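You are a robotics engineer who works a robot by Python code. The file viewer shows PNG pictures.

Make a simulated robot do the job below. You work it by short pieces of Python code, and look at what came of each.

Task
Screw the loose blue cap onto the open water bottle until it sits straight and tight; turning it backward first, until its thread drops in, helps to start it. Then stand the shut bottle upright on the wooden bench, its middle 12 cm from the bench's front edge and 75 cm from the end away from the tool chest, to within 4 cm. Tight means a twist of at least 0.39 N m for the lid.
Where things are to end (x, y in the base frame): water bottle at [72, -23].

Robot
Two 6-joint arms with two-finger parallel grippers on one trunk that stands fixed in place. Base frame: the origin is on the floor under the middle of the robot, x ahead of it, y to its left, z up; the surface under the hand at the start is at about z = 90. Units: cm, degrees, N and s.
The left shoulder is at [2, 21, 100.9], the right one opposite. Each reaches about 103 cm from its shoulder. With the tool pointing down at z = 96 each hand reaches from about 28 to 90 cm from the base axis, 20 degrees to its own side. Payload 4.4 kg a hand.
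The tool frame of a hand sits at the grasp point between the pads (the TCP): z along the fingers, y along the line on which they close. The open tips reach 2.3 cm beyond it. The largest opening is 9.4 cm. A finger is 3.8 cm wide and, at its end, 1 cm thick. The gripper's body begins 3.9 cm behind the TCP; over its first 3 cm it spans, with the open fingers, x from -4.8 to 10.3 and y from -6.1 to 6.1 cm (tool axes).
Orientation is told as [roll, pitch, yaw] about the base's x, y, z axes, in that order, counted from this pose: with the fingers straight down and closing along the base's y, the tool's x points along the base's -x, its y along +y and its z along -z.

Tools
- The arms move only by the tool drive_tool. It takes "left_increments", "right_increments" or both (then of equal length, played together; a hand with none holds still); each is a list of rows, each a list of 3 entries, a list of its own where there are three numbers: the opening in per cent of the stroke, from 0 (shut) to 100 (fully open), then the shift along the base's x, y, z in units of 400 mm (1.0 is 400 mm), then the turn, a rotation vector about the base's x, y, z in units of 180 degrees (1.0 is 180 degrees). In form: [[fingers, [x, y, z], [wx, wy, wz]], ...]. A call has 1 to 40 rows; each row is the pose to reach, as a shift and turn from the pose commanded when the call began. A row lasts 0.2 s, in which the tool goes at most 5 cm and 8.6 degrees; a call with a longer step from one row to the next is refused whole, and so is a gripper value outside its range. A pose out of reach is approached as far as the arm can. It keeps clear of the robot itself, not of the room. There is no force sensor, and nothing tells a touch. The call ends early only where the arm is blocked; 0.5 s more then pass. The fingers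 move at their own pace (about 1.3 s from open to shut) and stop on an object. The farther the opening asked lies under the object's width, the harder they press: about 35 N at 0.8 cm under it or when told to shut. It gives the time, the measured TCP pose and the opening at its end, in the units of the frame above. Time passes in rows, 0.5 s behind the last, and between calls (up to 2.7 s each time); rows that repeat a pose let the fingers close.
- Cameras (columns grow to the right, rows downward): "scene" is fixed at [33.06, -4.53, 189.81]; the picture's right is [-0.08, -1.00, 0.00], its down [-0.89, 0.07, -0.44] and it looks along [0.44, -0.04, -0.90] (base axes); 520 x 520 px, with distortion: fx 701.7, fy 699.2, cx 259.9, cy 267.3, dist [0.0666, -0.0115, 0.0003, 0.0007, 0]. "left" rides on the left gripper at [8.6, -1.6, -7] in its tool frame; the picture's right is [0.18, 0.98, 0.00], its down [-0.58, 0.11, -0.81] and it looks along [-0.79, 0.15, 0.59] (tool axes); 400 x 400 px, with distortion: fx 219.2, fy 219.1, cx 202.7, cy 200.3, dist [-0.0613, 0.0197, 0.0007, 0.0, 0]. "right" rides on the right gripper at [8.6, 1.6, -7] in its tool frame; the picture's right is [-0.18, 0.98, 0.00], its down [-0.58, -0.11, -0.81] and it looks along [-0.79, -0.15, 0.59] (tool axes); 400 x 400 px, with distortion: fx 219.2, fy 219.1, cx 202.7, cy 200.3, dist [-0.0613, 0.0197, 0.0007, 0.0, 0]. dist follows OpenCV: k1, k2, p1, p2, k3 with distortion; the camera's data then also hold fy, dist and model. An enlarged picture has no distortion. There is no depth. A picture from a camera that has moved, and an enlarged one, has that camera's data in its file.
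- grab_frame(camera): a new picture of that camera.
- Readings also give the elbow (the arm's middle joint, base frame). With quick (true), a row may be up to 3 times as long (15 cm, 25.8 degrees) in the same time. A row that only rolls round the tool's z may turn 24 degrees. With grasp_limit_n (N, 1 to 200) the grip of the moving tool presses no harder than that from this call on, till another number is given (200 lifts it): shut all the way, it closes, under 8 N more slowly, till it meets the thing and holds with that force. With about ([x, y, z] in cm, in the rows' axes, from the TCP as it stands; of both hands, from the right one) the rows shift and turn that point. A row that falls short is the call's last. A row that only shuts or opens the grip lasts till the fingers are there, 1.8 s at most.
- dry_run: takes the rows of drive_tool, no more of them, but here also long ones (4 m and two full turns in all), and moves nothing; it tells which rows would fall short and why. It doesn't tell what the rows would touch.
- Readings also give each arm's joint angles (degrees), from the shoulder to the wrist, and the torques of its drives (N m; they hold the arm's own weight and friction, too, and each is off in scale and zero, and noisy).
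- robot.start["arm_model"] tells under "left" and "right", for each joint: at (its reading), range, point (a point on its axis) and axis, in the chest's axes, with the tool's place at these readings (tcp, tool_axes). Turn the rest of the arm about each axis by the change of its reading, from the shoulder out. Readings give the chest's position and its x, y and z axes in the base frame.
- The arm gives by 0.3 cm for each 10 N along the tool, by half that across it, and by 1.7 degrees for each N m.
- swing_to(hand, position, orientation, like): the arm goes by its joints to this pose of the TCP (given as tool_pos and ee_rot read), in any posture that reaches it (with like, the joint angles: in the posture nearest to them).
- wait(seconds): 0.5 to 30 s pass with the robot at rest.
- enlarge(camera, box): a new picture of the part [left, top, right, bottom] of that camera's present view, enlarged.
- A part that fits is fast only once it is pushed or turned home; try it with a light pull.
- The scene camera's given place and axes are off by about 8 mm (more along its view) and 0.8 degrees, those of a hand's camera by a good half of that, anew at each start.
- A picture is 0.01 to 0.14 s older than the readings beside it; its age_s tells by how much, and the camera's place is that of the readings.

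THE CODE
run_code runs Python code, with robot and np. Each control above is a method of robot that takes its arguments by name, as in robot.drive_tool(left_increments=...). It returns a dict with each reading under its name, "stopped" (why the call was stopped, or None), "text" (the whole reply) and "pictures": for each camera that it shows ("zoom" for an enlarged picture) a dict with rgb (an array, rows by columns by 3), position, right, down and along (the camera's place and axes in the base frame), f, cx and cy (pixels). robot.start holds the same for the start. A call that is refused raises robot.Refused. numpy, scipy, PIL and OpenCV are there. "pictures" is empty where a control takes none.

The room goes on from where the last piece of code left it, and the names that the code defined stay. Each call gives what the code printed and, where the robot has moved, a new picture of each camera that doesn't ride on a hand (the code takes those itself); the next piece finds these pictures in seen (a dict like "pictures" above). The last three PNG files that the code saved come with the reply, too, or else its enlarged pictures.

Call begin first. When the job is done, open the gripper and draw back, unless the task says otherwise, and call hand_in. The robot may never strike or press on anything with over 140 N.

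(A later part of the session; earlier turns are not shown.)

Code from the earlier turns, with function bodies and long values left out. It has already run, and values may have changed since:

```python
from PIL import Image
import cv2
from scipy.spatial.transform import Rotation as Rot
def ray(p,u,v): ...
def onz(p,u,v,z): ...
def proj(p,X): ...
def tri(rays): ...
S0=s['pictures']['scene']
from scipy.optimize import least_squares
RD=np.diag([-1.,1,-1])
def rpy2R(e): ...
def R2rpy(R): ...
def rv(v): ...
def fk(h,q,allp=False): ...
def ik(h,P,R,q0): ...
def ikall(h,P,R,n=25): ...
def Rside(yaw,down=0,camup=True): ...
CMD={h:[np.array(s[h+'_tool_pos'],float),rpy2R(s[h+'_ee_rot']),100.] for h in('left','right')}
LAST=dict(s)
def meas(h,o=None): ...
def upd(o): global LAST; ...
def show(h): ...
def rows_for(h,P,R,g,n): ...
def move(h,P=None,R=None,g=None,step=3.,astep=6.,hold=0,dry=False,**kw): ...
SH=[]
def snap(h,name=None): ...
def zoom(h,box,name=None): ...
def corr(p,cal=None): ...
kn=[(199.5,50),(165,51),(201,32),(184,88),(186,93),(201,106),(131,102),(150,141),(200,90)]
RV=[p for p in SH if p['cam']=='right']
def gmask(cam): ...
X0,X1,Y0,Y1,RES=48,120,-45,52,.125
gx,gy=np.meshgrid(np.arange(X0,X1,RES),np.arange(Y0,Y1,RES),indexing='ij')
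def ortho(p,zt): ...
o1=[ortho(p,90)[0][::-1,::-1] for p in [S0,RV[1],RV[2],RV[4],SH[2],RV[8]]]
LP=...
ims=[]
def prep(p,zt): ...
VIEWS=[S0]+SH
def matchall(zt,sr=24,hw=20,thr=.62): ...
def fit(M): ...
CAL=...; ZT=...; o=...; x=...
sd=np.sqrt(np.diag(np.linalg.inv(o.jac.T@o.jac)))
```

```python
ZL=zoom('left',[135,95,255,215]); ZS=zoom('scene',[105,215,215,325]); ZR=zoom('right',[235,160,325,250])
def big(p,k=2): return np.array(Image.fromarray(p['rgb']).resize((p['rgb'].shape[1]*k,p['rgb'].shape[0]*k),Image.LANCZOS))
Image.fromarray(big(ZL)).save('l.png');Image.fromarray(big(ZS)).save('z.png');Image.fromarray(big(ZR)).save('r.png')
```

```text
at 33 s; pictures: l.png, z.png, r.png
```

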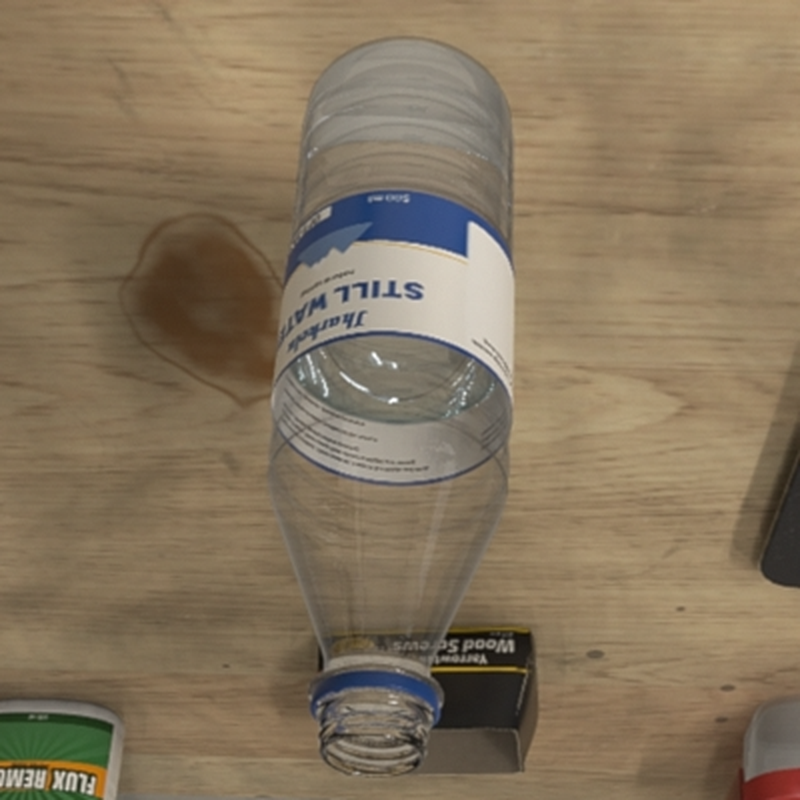

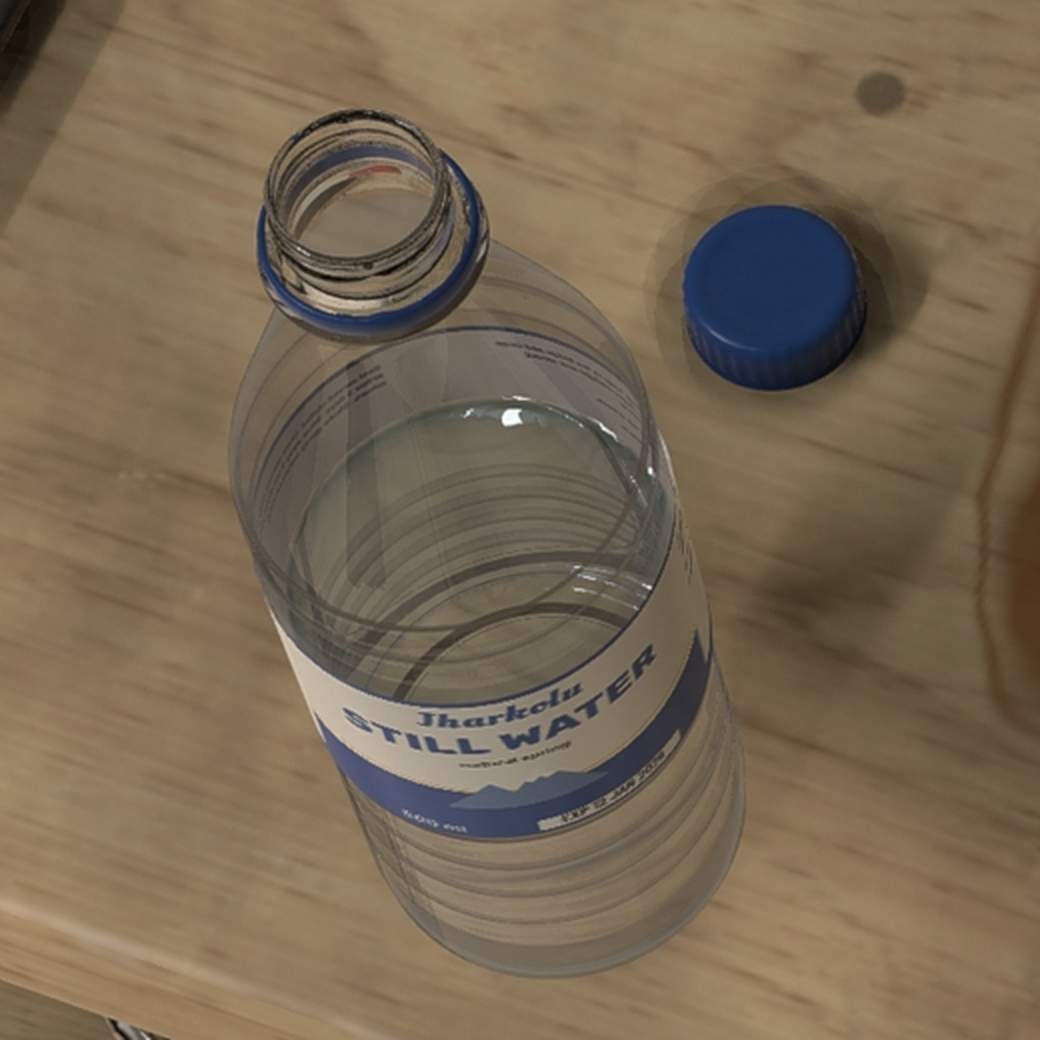

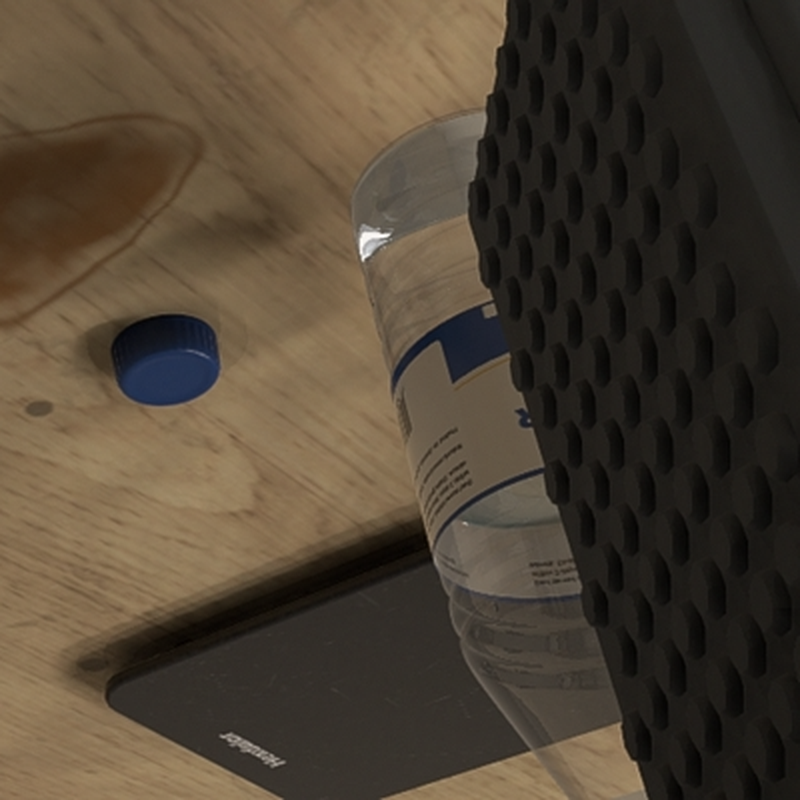

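```python
def u2(u,v,k=2): return ((u+.5)/k-.5,(v+.5)/k-.5)
cL,cS,cR=corr(ZL),corr(ZS),corr(ZR)
print('mouth',tri([ray(cL,*u2(373,748)),ray(cS,*u2(357,192))]))
print('cap top',tri([ray(cR,*u2(167,375)),ray(cS,*u2(772,278))]))
def circfit(obs,x0):
    # obs: list of (cam, pts); horizontal circle x,y,z,r
    def f(x):
        r_=[]
        for c,pts in obs:
            for u,v in pts:
                P=onz(c,*u2(u,v),x[2]); r_.append(np.hypot(*(P[:2]-x[:2]))-x[3])
        return r_
    o=least_squares(f,x0); return o.x,np.abs(o.fun).max()
print('label top',circfit([(cL,[(390,332),(273,402),(512,410),(400,484),(320,345),(470,352),(320,465),(470,466)]),(cS,[(440,707),(550,686),(630,620),(350,690),(460,329),(350,363),(560,340)]),(cR,[(545,470),(470,503),(437,550),(500,598)])],[78,9,103,3.2]))
print('label bot',circfit([(cL,[(400,191),(330,203),(465,208)]),(cS,[(490,838),(600,815),(680,745),(400,820),(340,768)]),(cR,[(492,302),(430,335),(395,378)])],[78,9,98,3.2]))
print('mouth',circfit([(cL,[(320,745),(427,752),(375,776)]),(cS,[(265,200),(450,185),(358,108),(355,277)])],[78,9,110,1.3]))
print('ring',circfit([(cL,[(311,700),(440,708),(375,672)]),(cS,[(258,245),(482,228),(370,337)])],[78,9,109,1.5]))
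print('cap top',circfit([(cR,[(115,375),(220,368),(165,406)]),(cS,[(683,285),(862,278),(772,205)])],[86,4,91.3,1.5]))
print(onz(cS,*u2(772,390),90),onz(cR,*u2(165,314),90),onz(cS,*u2(570,976),90),onz(cL,*u2(410,37),90))
c0=corr(S0)
for uv in [(0,278),(260,373),(519,462),(418,245),(462,101),(85,253),(142,153)]: print(uv,onz(c0,*uv,90))
c2=corr(SH[2])
print([onz(c2,*u2(*uv),90) for uv in [(10,188),(300,185),(600,185),(790,190),(690,360)]])
```

```text
mouth (array([ 79.04,   8.83, 111.02]), [np.float64(0.027778828301071326), np.float64(0.02777882830108253)])
cap top (array([88.23,  4.9 , 91.3 ]), [np.float64(0.03490810159152385), np.float64(0.03490810159152345)])
label top (array([ 78.96,   8.91, 101.18,   3.24]), np.float64(0.09788347740227055))
label bot (array([78.87,  8.85, 96.45,  3.21]), np.float64(0.07057253162425825))
mouth (array([ 78.96,   8.83, 111.22,   1.32]), np.float64(0.08976369509068904))
ring (array([ 79.  ,   8.85, 109.81,   1.59]), np.float64(0.04833527757518574))
cap top (array([88.13,  4.86, 91.41,  1.54]), np.float64(0.01889299097743735))
[86.78  5.07 90.  ] [87.03  4.36 90.  ] [76.08  8.76 90.  ] [76.48 10.18 90.  ]
(0, 278) [85.46 34.97 90.  ]
(260, 373) [65.93 -5.21 90.  ]
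(519, 462) [ 50.17 -40.    90.  ]
(418, 245) [ 85.52 -32.59  90.  ]
(462, 101) [114.3  -45.74  90.  ]
(85, 253) [88.85 21.63 90.  ]
(142, 153) [108.18  12.27  90.  ]
[array([ 59.28, -20.06,  90.  ]), array([71.42,  5.52, 90.  ]), array([83.25, 31.54, 90.  ]), array([91.23, 48.73, 90.  ]), array([115.37,  41.11,  90.  ])]
at 33 s; pictures: none, as the robot has not moved
```

```python
B0=np.array([78.95,8.85]); CAP0=np.array([88.2,4.88])
YAW=-42; Rg=Rside(YAW); dz=Rg[:,2]
qB=[2,51,0,90,132,49,12]
for P in [np.r_[B0,98.5],np.r_[B0,98.5]-dz*12,np.r_[B0,112]-dz*25,[62,30,104],[73,-12,98.5],[71.7,-23.3,98.5]]:
    q,e=ik('left',np.array(P,float),Rg,qB); print(np.array(P),q,round(e,3),'elbow',fk('left',q,True)[2][3])
az=np.degrees(np.arctan2(CAP0[1]+21,CAP0[0]-2)); print(az)
for t in (20,24,27,30):
    Rc=rv([0,0,az])@rv([0,-t,0])@RD
    q,e=ik('right',np.r_[CAP0,92.8],Rc,LAST['right_joint angles']); print(t,q,round(e,3),fk('right',q,True)[2][[3,5]])
# finger tip shape, from the right camera
p=snap('right'); ZF=zoom('right',[60,140,160,240],'r.png'); ZF2=zoom('right',[270,115,370,215],'z.png')
```

```text
[78.95  8.85 98.5 ] [  3.38  51.91   0.    83.61 116.99  48.89  24.72] 0.0 elbow [ 41.26  31.93 124.17]
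[70.03 16.88 98.5 ] [ 11.4   43.06   0.    99.84 114.23  56.8   19.23] 0.0 elbow [ 36.23  38.2  127.99]
[ 60.37  25.58 112.  ] [ 16.27  20.69   0.   109.88 102.17  56.13  34.54] 0.0 elbow [ 21.54  40.82 138.67]
[ 62  30 104] [ 23.    29.56   0.   106.33 100.11  61.97  29.58] 0.0 elbow [ 26.51  43.99 133.64]
[ 73.  -12.   98.5] [-12.81  56.82   0.    91.8  144.06  49.78   3.12] 0.0 elbow [ 42.35  19.94 124.86]
[ 71.7 -23.3  98.5] [-21.88  62.73   0.    86.29 155.55  47.75  -2.53] 0.0 elbow [ 42.31  11.86 123.15]
16.711439495721056
20 [-22.07  79.64   0.    27.81 -22.56  61.17  10.98] 0.0 [[ 45.31  -5.96 111.03]
 [ 82.4    3.14 109.43]]
24 [-21.96  75.01   0.    39.24 -25.47  51.02  14.79] 0.0 [[ 44.88  -7.52 114.47]
 [ 81.3    2.81 108.97]]
27 [-21.83  72.75   0.    45.22 -28.08  44.76  17.67] 0.0 [[ 44.59  -8.35 116.1 ]
 [ 80.5    2.57 108.57]]
30 [-21.65  70.93   0.    50.35 -31.34  38.97  21.04] 0.0 [[ 44.32  -9.09 117.37]
 [ 79.72   2.33 108.13]]
at 33 s; pictures: r.png, z.png
```

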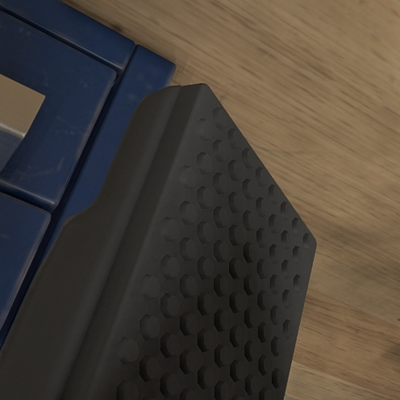

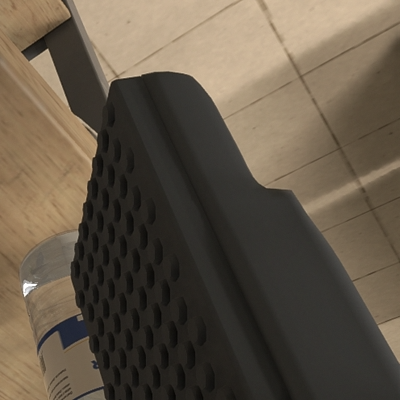

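```python
def toolray(p,u,v):
    o,d=ray(corr(p),u,v); return p['R'].T@(o-p['tcp']),p['R'].T@d
def ony(p,u,v,y):
    o,d=toolray(p,u,v); return o+d*(y-o[1])/d[1]
print([ony(ZF,*uv,-4.71) for uv in [(206,84),(316,245),(118,395),(287,395)]])
print([ony(ZF2,*uv,4.71) for uv in [(111,82),(72,265),(225,395),(103,395)]])
move('left',[50,30,120],rpy2R([0,-10,-35]),hold=1); show('left')
Pt=np.array([56,29.5,112.]); qt,e=ik('left',Pt,Rg,qB); q0=np.array(LAST['left_joint angles']); print(qt,e)
for a in np.linspace(0,1,9): 
    P,R,pts=fk('left',q0+(qt-q0)*a,True); print(P,R[:,2],pts[5])
```

```text
[array([ 1.72, -4.71,  2.45]), array([-2.01, -4.71,  2.41]), array([ 1.38, -4.71, -2.04]), array([-2.1 , -4.71, -0.36])]
[array([2.07, 4.71, 2.07]), array([-1.18,  4.71,  2.04]), array([ 1.73,  4.71, -2.08]), array([-1.58,  4.71,  0.01])]
left t 34.3 pos [50.01, 29.93, 120.14] rot [0.1, -10.0, -35.3] open 9.4 q [-11.7, 5.3, 0.0, 106.6, -17.4, 63.9, -17.8] tq [-5.58, -11.48, 0.23, -8.66, -1.23, -0.1, 0.0] | cmd [ 50.  30. 120.] [ -0. -10. -35.]
[ 21.86  16.61   0.   113.81  97.98  60.29  35.59] 1.3370201325174326e-14
[ 50.02  29.9  120.16] [ 0.14 -0.1  -0.99] [ 47.52  31.65 137.59]
[ 48.53  28.56 116.41] [ 0.05 -0.3  -0.95] [ 47.69  33.94 133.25]
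[ 47.45  26.92 113.8 ] [ 0.01 -0.5  -0.86] [ 47.34  35.85 129.09]
[ 47.07  25.32 112.24] [ 0.02 -0.68 -0.73] [ 46.62  37.34 125.21]
[ 47.53  24.11 111.54] [ 0.1  -0.81 -0.58] [ 45.71  38.47 121.73]
[ 48.84  23.65 111.45] [ 0.23 -0.88 -0.41] [ 44.76  39.29 118.67]
[ 50.89  24.27 111.7 ] [ 0.39 -0.89 -0.25] [ 43.91  39.94 116.06]
[ 53.39  26.18 111.98] [ 0.57 -0.81 -0.11] [ 43.26  40.57 113.86]
[ 56.   29.5 112. ] [ 0.74 -0.67 -0.  ] [ 42.84  41.34 112.  ]
at 34 s; pictures: scene
```

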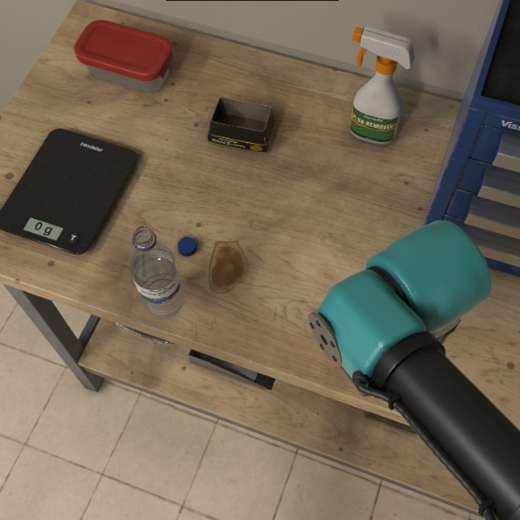

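```python
o=upd(robot.swing_to(hand='left',position=Pt.tolist(),orientation=R2rpy(Rg).tolist(),like=qt.tolist()))
CMD['left']=[Pt.copy(),Rg.copy(),100.]
show('left'); print(Rot.from_matrix(meas('left')[1]@Rg.T).as_rotvec(degrees=True))
GZ=98.5
move('left',np.r_[B0,GZ+4]-dz*15,hold=2); show('left'); print(Rot.from_matrix(meas('left')[1]@Rg.T).as_rotvec(degrees=True))
snap('left','l.png');snap('right','r.png');
```

```text
solution.py:74: UserWarning: Gimbal lock detected. Setting third angle to zero since it is not possible to uniquely determine all angles.
code13:4: UserWarning: Gimbal lock detected. Setting third angle to zero since it is not possible to uniquely determine all angles.
  show('left'); print(Rot.from_matrix(meas('left')[1]@Rg.T).as_rotvec(degrees=True))
left t 38.1 pos [56.03, 29.49, 111.98] rot [-17.8, 89.9, 120.2] open 9.4 q [21.9, 16.6, 0.0, 113.8, 97.9, 60.2, 35.6] tq [-6.3, -20.48, 0.08, -4.93, 1.0, 0.74, -0.07] | cmd [ 56.   29.5 112. ] [-138.   90.    0.]
[ 0.09  0.05 -0.  ]
code13:6: UserWarning: Gimbal lock detected. Setting third angle to zero since it is not possible to uniquely determine all angles.
  move('left',np.r_[B0,GZ+4]-dz*15,hold=2); show('left'); print(Rot.from_matrix(meas('left')[1]@Rg.T).as_rotvec(degrees=True))
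left t 40.0 pos [67.68, 18.71, 102.4] rot [-59.4, 89.7, 78.6] open 9.4 q [11.9, 36.9, 0.0, 103.3, 112.1, 56.0, 22.2] tq [-9.87, -25.47, -0.02, -4.81, 1.01, 0.91, 0.01] | cmd [ 67.8   18.89 102.5 ] [-138.   90.    0.]
[ 0.29 -0.06 -0.  ]
at 40 s; pictures: scene, l.png, r.png
```

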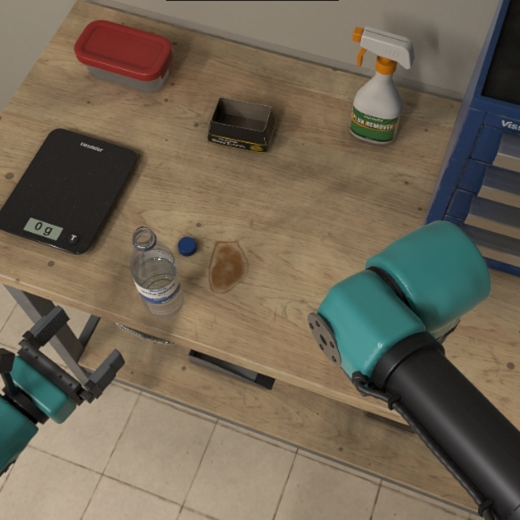

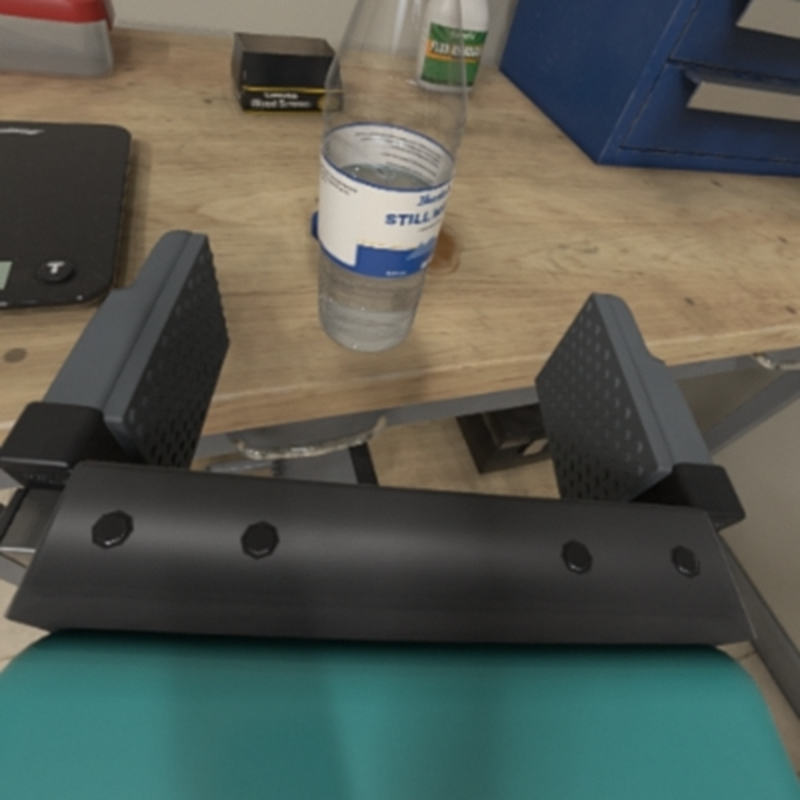

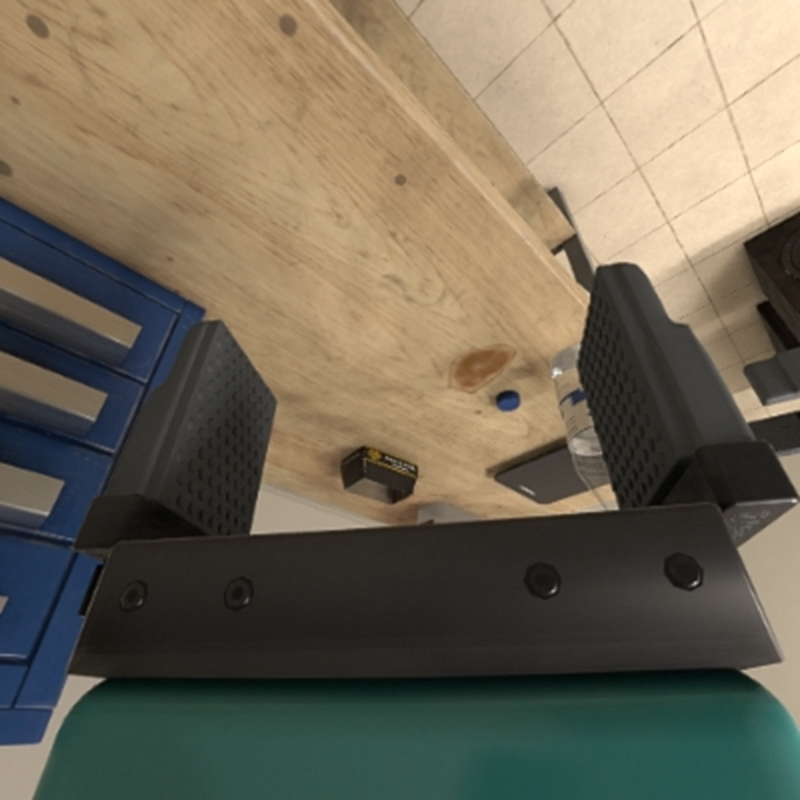

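```python
import warnings; warnings.filterwarnings('ignore')
def err(h,P,R):
    p,r_=meas(h); return P-p, Rot.from_matrix(R@r_.T).as_rotvec(degrees=True)
def settle(h,P,R,n=2,tol=.06,atol=.2,gain=.8):
    for i in range(n):
        e,w=err(h,P,R)
        if np.linalg.norm(e)<tol and np.linalg.norm(w)<atol: break
        move(h,CMD[h][0]+gain*e,rv(gain*w)@CMD[h][1],hold=1)
    print('err',*err(h,P,R))
def overlay(p,circles,name,k=2,pts=()):
    im=big(p,k).copy(); c=corr(p); t=np.linspace(0,2*np.pi,48)
    for x,y,z_,r_ in circles:
        for u,v in proj(c,np.stack([x+r_*np.cos(t),y+r_*np.sin(t),0*t+z_],1)):
            cv2.circle(im,(int(round((u+.5)*k-.5)),int(round((v+.5)*k-.5))),1,(255,0,0),-1)
    for P in pts:
        u,v=proj(c,np.array(P,float))[0]; cv2.drawMarker(im,(int(round((u+.5)*k-.5)),int(round((v+.5)*k-.5))),(0,255,0),0,10,1)
    Image.fromarray(im).save(name)
Pp=np.r_[B0,GZ]-dz*7
move('left',Pp,step=1.5,hold=2); settle('left',Pp,Rg)
overlay(snap('left'),[(*B0,101.18,3.23),(*B0,96.45,3.23)],'l.png')
```

```text
err [-0.07  0.03  0.01] [ 0.3  -0.03 -0.  ]
at 43 s; pictures: scene, l.png
```

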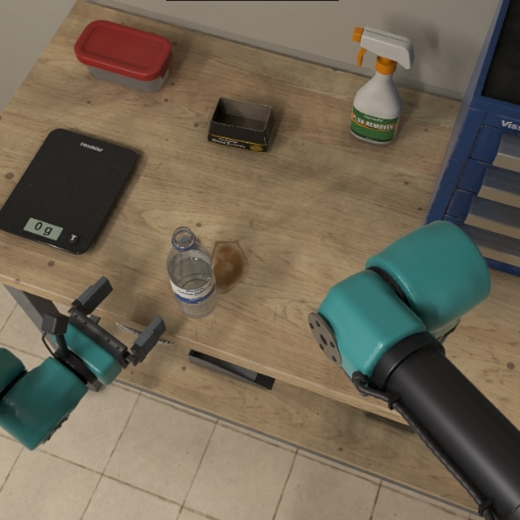

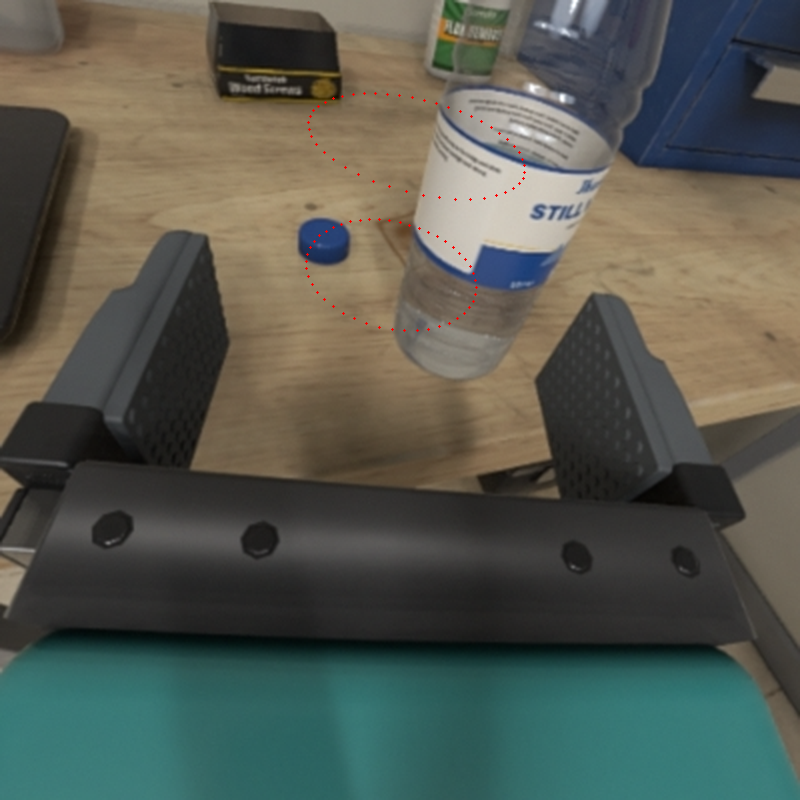

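```python
show('left')
a=snap('scene'); upd(robot.wait(seconds=2)); b=snap('scene')
d=np.abs(cv2.GaussianBlur(a['rgb'].astype('f4')-b['rgb'].astype('f4'),(0,0),1)).mean(2); print('max diff',d[215:330,150:240].max(), d.max())
ZS=zoom('scene',[140,215,250,325]); ZL=zoom('left',[180,25,350,195]); ZR=zoom('right',[220,150,320,250])
Image.fromarray(big(ZL)).save('l.png');Image.fromarray(big(ZS)).save('z.png');Image.fromarray(big(ZR)).save('r.png')
```

```text
left t 43.2 pos [73.82, 13.5, 98.49] rot [126.4, 89.7, -95.6] open 9.4 q [7.9, 46.7, 0.0, 93.6, 116.0, 53.9, 21.2] tq [-10.89, -28.63, 0.01, -5.23, 1.02, 0.91, -0.06] | cmd [73.89 13.56 98.52] [123.32  89.76 -98.6 ]
max diff 9.3970785 28.05779
at 45 s; pictures: scene, l.png, z.png, r.png
```

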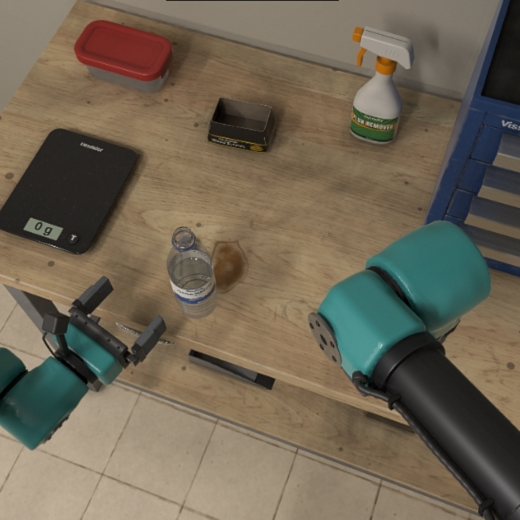

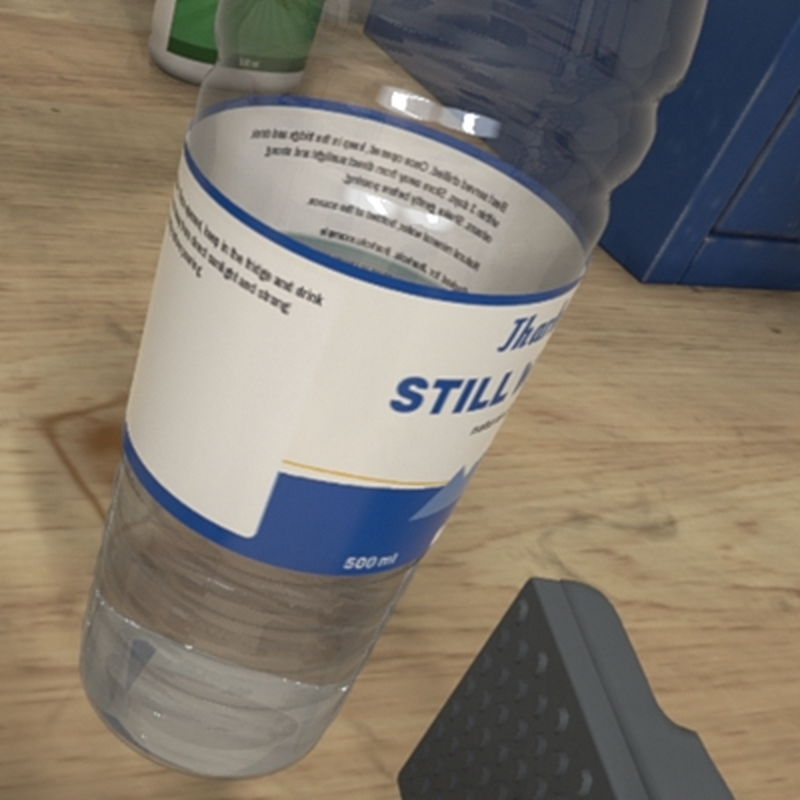

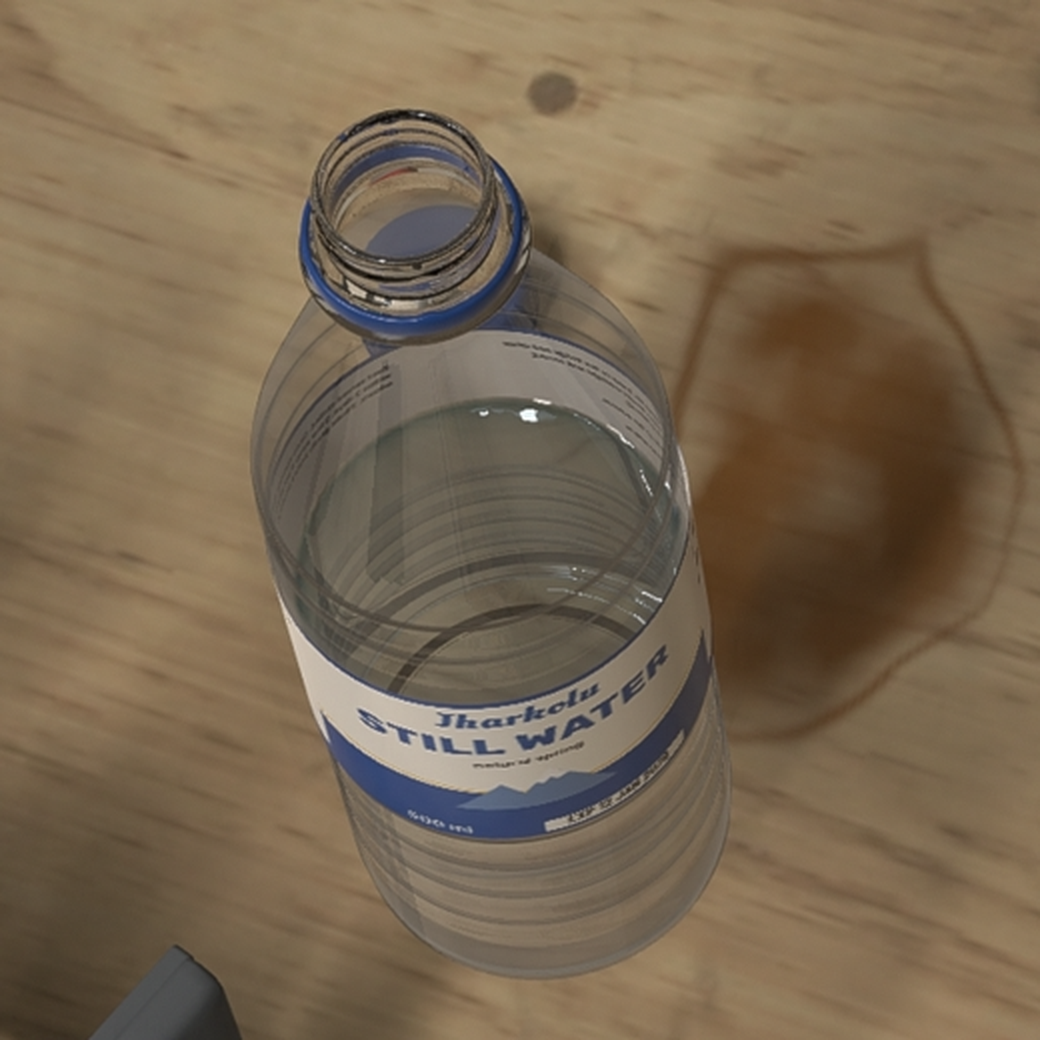

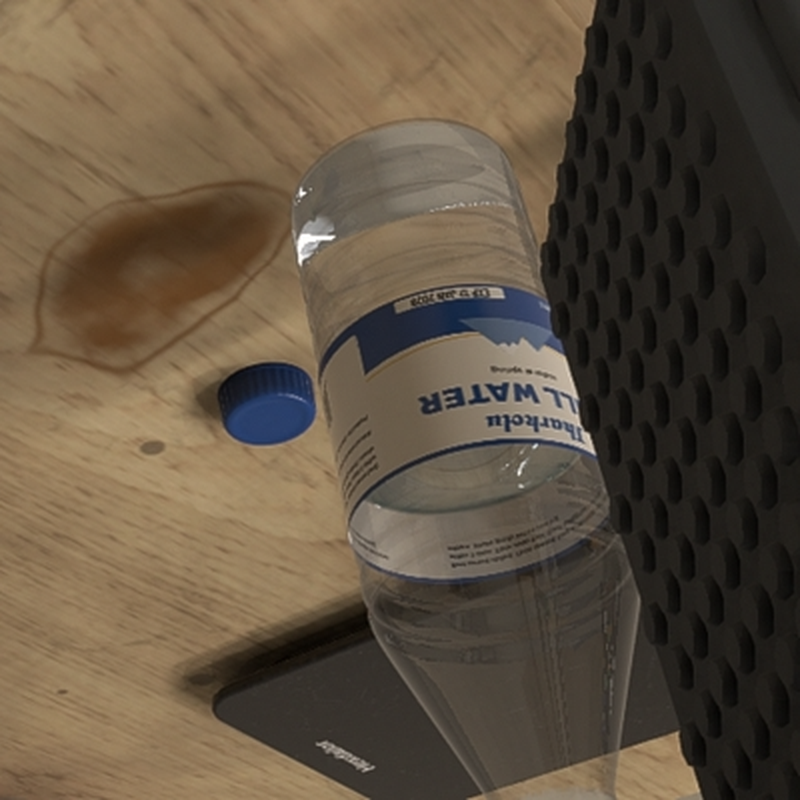

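```python
cL,cS,cR=corr(ZL),corr(ZS),corr(ZR)
x,e=circfit([(cL,[(190,145),(240,213),(340,266),(450,294),(540,296),(290,101),(400,118),(500,166),(560,220)]),(cS,[(450,708),(560,688),(650,615),(360,680),(470,329),(360,365)]),(cR,[(500,440),(400,472),(350,525),(440,582),(560,560)])],[78,4,101,3.2]); print(x,e)
m=onz(cS,*u2(403,192),111.1); print(m)
B1=(x[:2]+m[:2])/2; print(B1,B1-B0)
Pp=np.r_[B1,GZ]-dz*7
move('left',np.r_[B0,GZ]-dz*8,Rg,step=1.5); move('left',Pp-dz*1,Rg,step=1.5); move('left',Pp,Rg,step=1.5,hold=2); print(err('left',Pp,Rg))
overlay(snap('left'),[(*B1,101.18,3.23),(*B1,96.45,3.23)],'l.png')
```

```text
[ 78.56   3.77 101.16   3.25] 0.2549887164664395
[ 78.5   3.6 111.1]
[78.53  3.68] [-0.42 -5.17]
(array([ 0.25, -0.03,  0.03]), array([-0.19,  0.06, -0.1 ]))
at 48 s; pictures: scene, l.png
```

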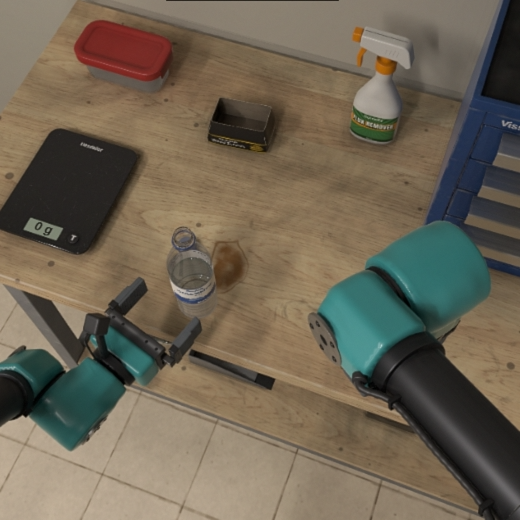

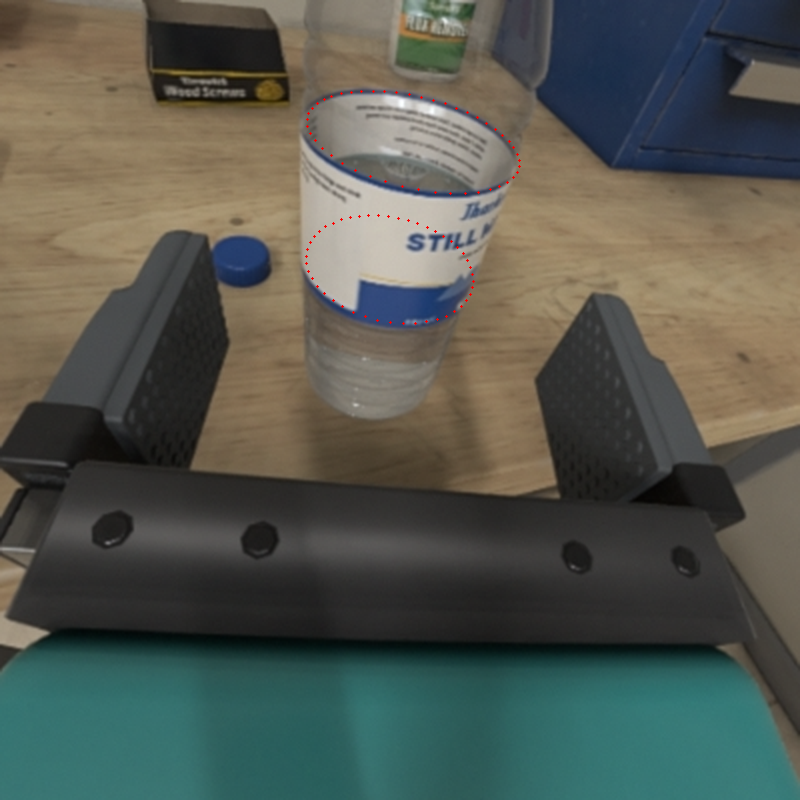

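```python
Pg=np.r_[B1,GZ]-dz*0.15
move('left',Pg-dz*3,Rg,step=1.,hold=1); overlay(snap('left'),[(*B1,101.18,3.23),(*B1,96.45,3.23)],'l0.png')
move('left',Pg,Rg,step=.7,hold=2); settle('left',Pg,Rg,n=1,tol=.12,atol=.35)
overlay(snap('left'),[(*B1,101.18,3.23),(*B1,96.45,3.23)],'l.png'); snap('right','r.png');
```

```text
err [ 0.02 -0.01 -0.14] [ 0.3  -0.03  0.1 ]
at 51 s; pictures: scene, l0.png, l.png, r.png
```

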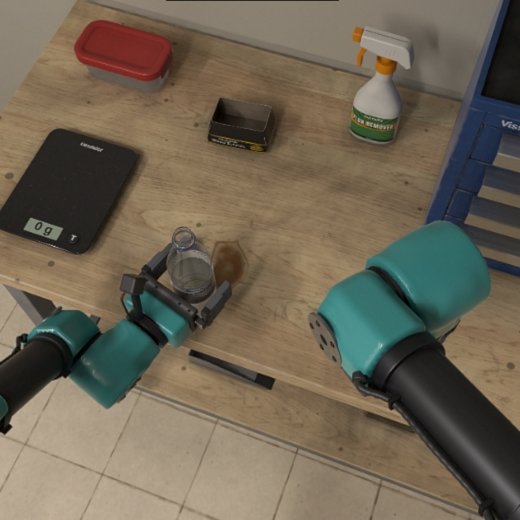

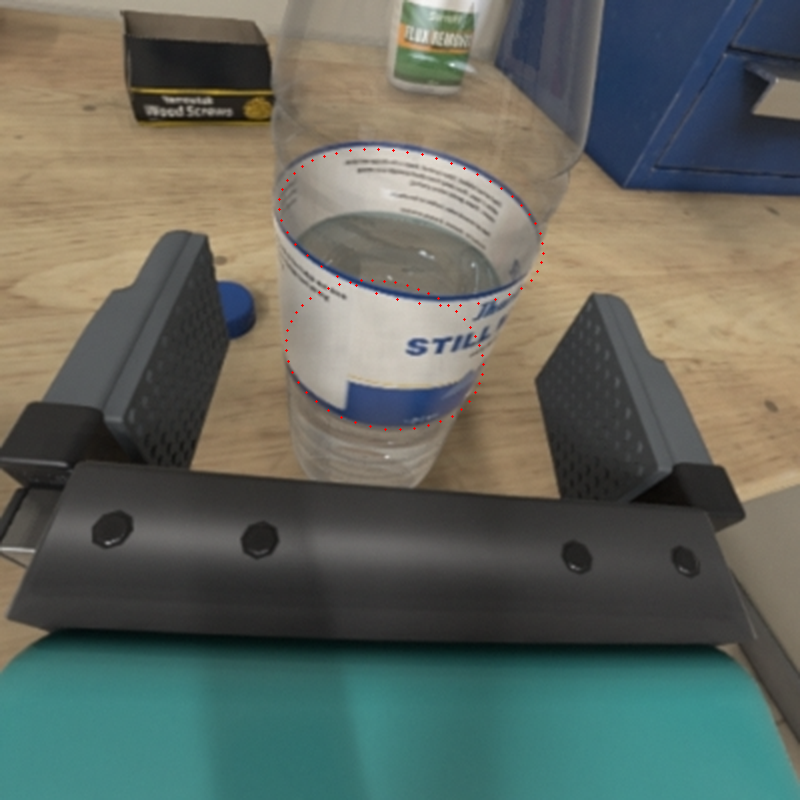

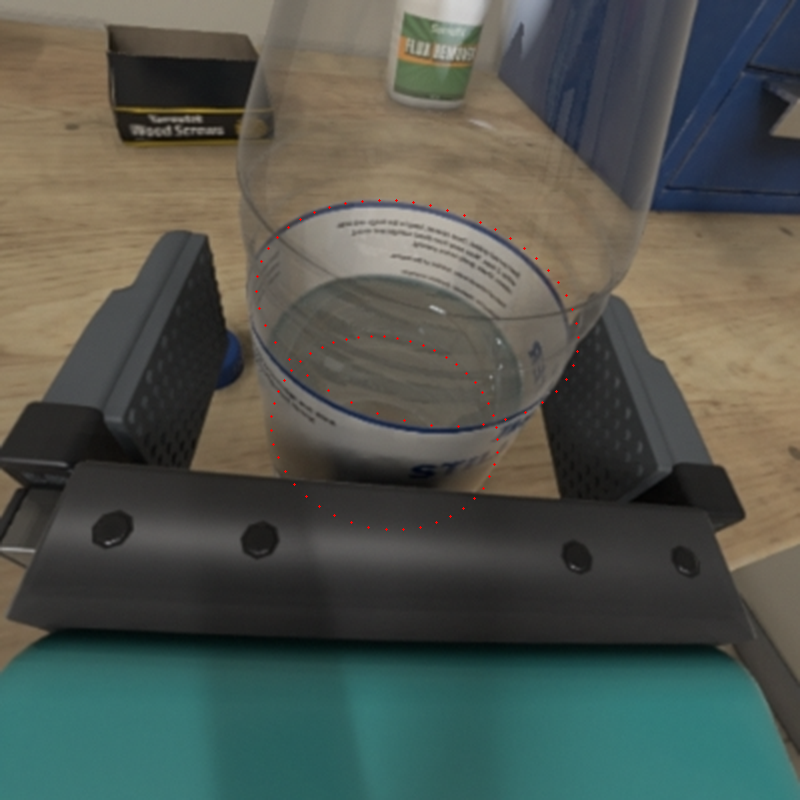

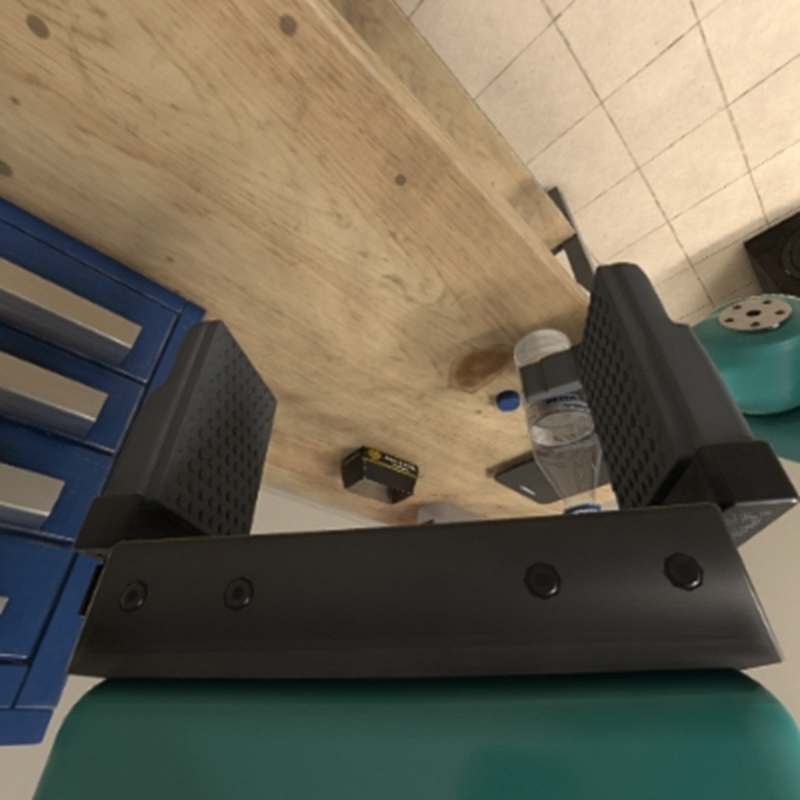

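```python
move('left',g=76,hold=1); show('left')
move('left',g=0,hold=5,grasp_limit_n=16); show('left'); print(err('left',Pg,Rg))
LG=snap('left'); overlay(LG,[(*B1,101.18,3.23),(*B1,96.45,3.23)],'l.png')
ZS=zoom('scene',[140,215,250,325]); overlay(ZS,[(*B1,111.1,1.32)],'z.png')
```

```text
left t 51.9 pos [78.39, 3.8, 98.65] rot [126.8, 89.6, -95.1] open 7.08 q [-0.3, 53.2, 0.0, 84.9, 122.9, 48.2, 20.2] tq [-11.43, -30.59, 0.14, -5.58, 0.97, 0.99, -0.01] | cmd [78.43  3.77 98.37] [ 120.7    89.76 -101.3 ]
left t 54.1 pos [78.38, 3.82, 98.6] rot [163.5, 89.8, -58.4] open 6.06 q [-0.3, 53.2, 0.0, 85.1, 123.0, 48.3, 19.8] tq [-11.41, -31.16, 0.15, -5.78, 1.03, 1.02, -0.07] | cmd [78.43  3.77 98.37] [ 120.7    89.76 -101.3 ]
(array([ 0.04, -0.04, -0.1 ]), array([ 0.17,  0.1 , -0.1 ]))
at 54 s; pictures: scene, l.png, z.png
```

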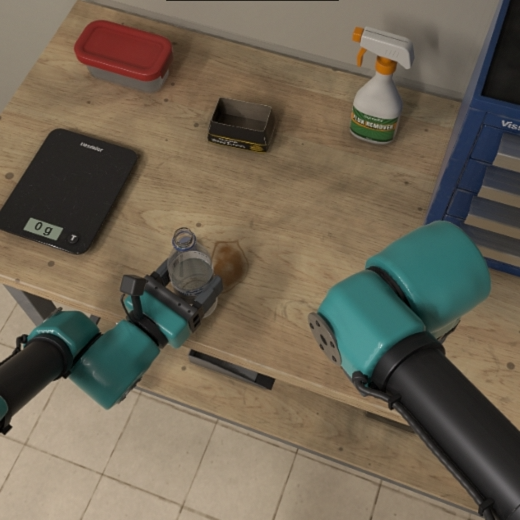

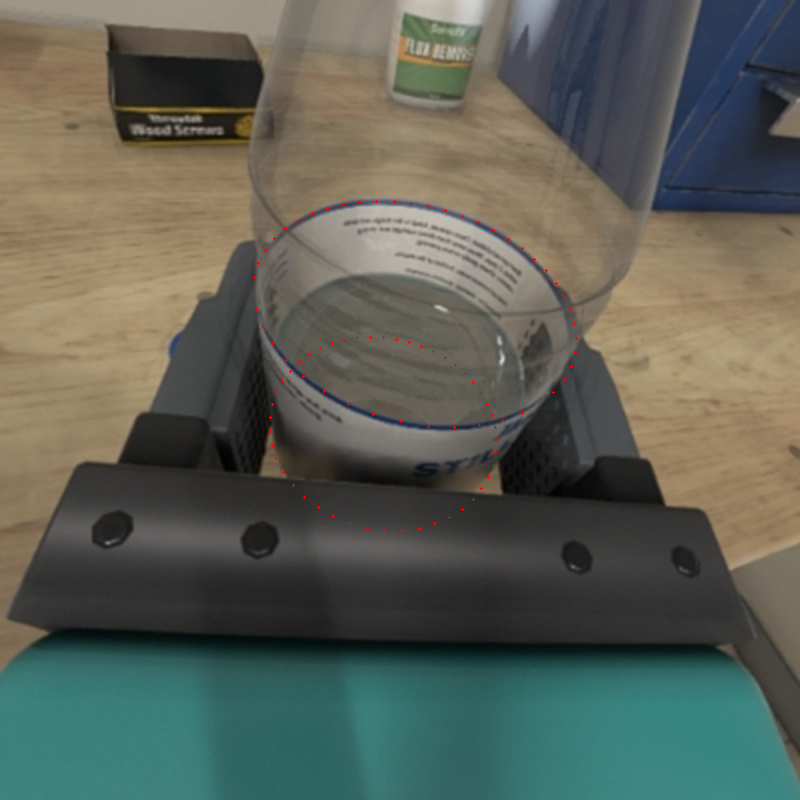

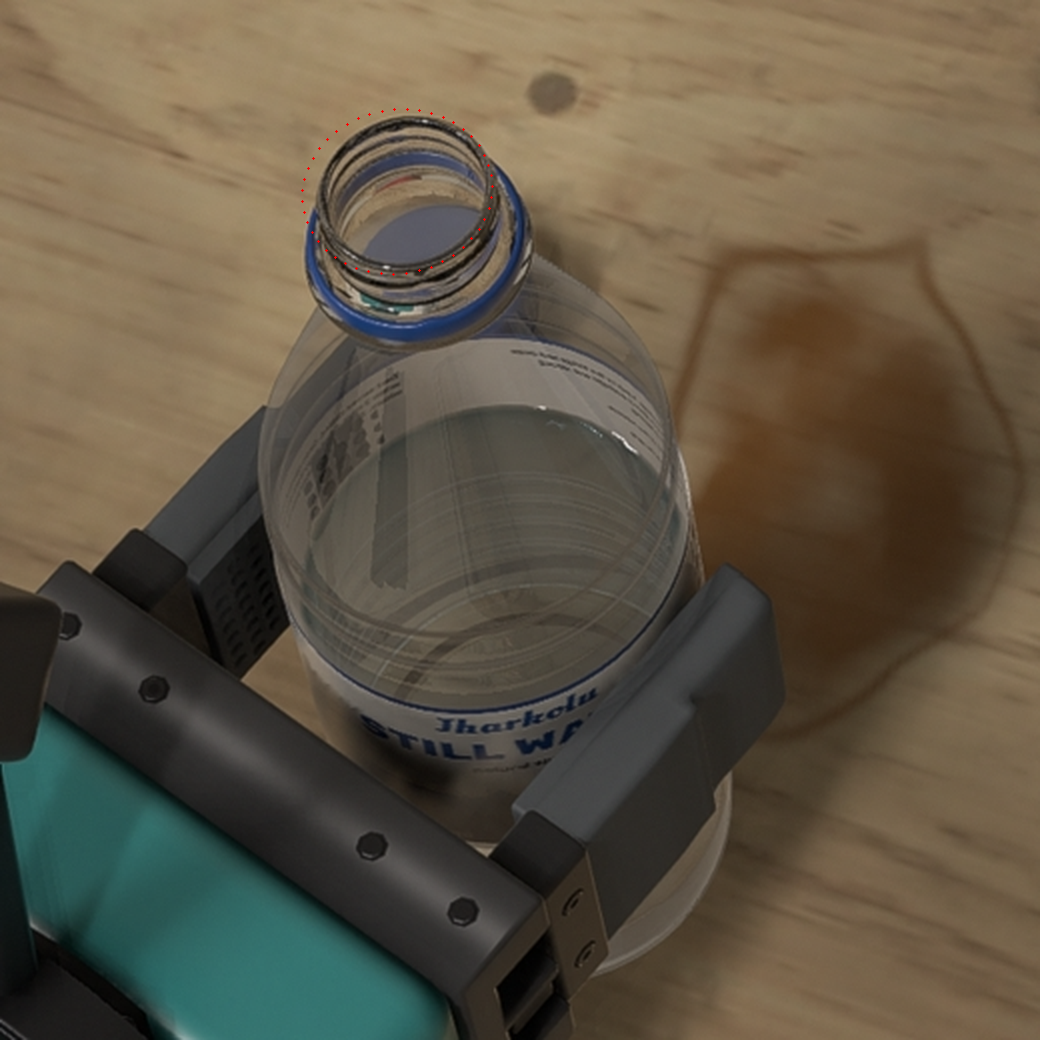

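```python
PG_meas,RG_meas=meas('left')
move('left',Pg+[0,0,2.5],Rg,step=.5,hold=3); show('left'); print(err('left',Pg+[0,0,2.5],Rg))
a=snap('left'); upd(robot.wait(seconds=2)); b=snap('left'); show('left')
Image.fromarray(np.hstack([LG['rgb'],a['rgb'],b['rgb']])).save('l.png'); snap('right','r.png');
```

```text
left t 56.0 pos [78.45, 3.72, 100.91] rot [147.7, 89.8, -74.1] open 6.06 q [-1.2, 51.1, 0.0, 85.0, 122.3, 46.6, 21.9] tq [-11.9, -32.1, 0.35, -7.0, 1.24, 1.45, -0.1] | cmd [ 78.42   3.78 101.  ] [-138.   90.    0.]
(array([-0.03,  0.06,  0.09]), array([ 0.19,  0.05, -0.2 ]))
left t 58.0 pos [78.45, 3.71, 100.9] rot [149.1, 89.8, -72.8] open 6.06 q [-1.2, 51.1, 0.0, 85.0, 122.3, 46.6, 21.9] tq [-12.38, -32.05, 0.31, -7.14, 1.19, 1.4, -0.06] | cmd [ 78.42   3.78 101.  ] [-138.   90.    0.]
at 58 s; pictures: scene, l.png, r.png
```

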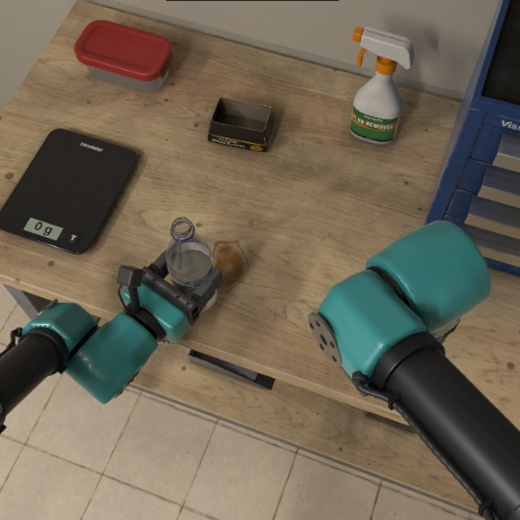

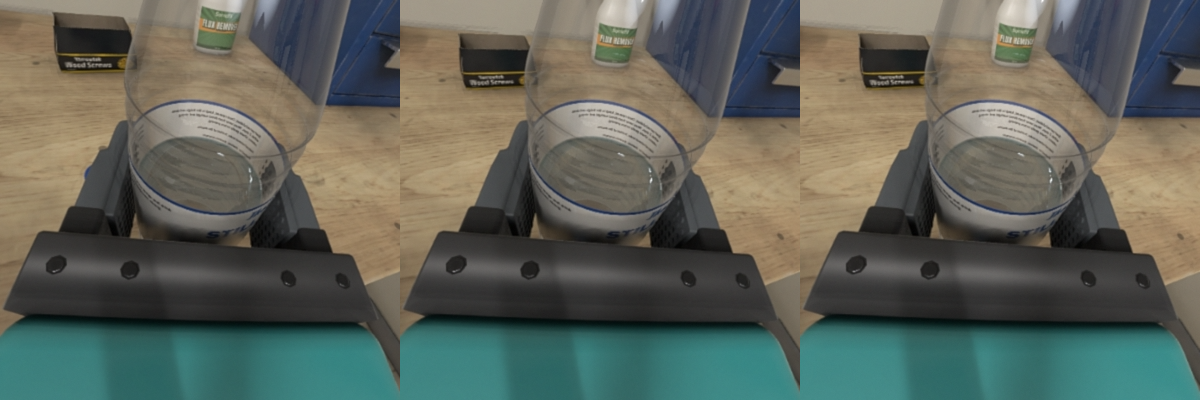

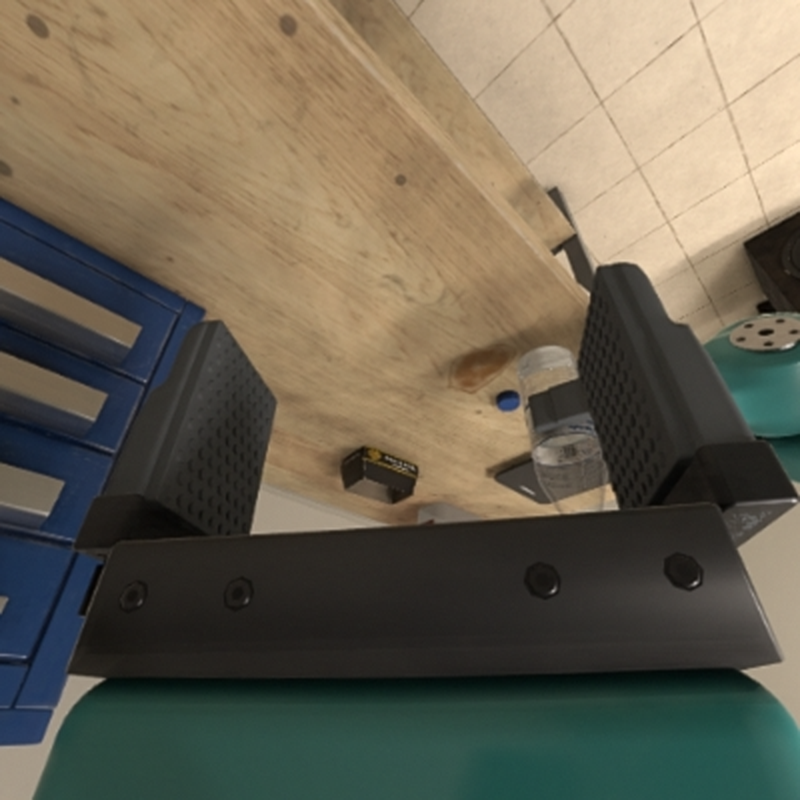

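```python
def smooth(h,P,R=None,n=20,g=None,hold=2,**kw):
    P0,R0_,g0=CMD[h]; R=R0_ if R is None else R; P=np.array(P,float); g=g0 if g is None else g
    w=Rot.from_matrix(R@R0_.T).as_rotvec(degrees=True); d=P-P0
    t=np.arange(1,n+1)/n; a=t*t*(3-2*t)
    rows=[[float(g),(d*k/40).tolist(),(w*k/180).tolist()] for k in a]; rows+=[rows[-1]]*hold
    o=upd(robot.drive_tool(**{h+'_increments':rows},**kw)); CMD[h]=[P,R.copy(),g]
    if o.get('stopped'): print(o['text']); CMD[h][0],CMD[h][1]=meas(h)
    return o
smooth('left',[81,27,102.5],n=22); show('left')
TILT=22
Rc=rv([0,0,az])@rv([0,-TILT,0])@RD
u=np.array([np.cos(np.radians(az)),np.sin(np.radians(az)),0])
corner=Rc@np.array([1.9,0,2.3]); print(corner,corner@u)
Pc=np.r_[CAP0,90.25]-0.45*u-corner; print(Pc)
Pa=Pc+np.array([0,0,8])-u*2
print(move('right',Pa,Rc,g=60,dry=True))
move('right',[72,-8,108],Rc,g=60)
move('right',Pa,Rc,g=60,step=2,hold=2); show('right')
overlay(snap('right'),[(*CAP0,91.35,1.52),(*CAP0,90,1.52)],'r.png')
```

```text
left t 62.9 pos [81.12, 26.95, 102.47] rot [150.5, 89.8, -71.5] open 6.06 q [14.5, 47.5, 0.0, 72.5, 96.1, 53.1, 47.1] tq [-12.31, -33.65, 0.16, -7.53, 1.51, 1.03, -0.13] | cmd [ 81.   27.  102.5] [-138.   90.    0.]
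[-0.86 -0.26 -2.84] -0.9000541588202984
[88.63  5.01 93.09]
every row is in reach
right t 67.5 pos [86.9, 4.56, 101.04] rot [-0.1, -21.9, 16.6] open 5.59 q [-24.0, 71.3, 0.0, 34.8, -23.2, 61.4, 12.7] tq [-13.97, -56.58, -1.73, -10.26, -1.47, -0.45, 0.09] | cmd [ 86.72   4.43 101.09] [ -0.   -22.    16.71]
at 67 s; pictures: scene, r.png
```

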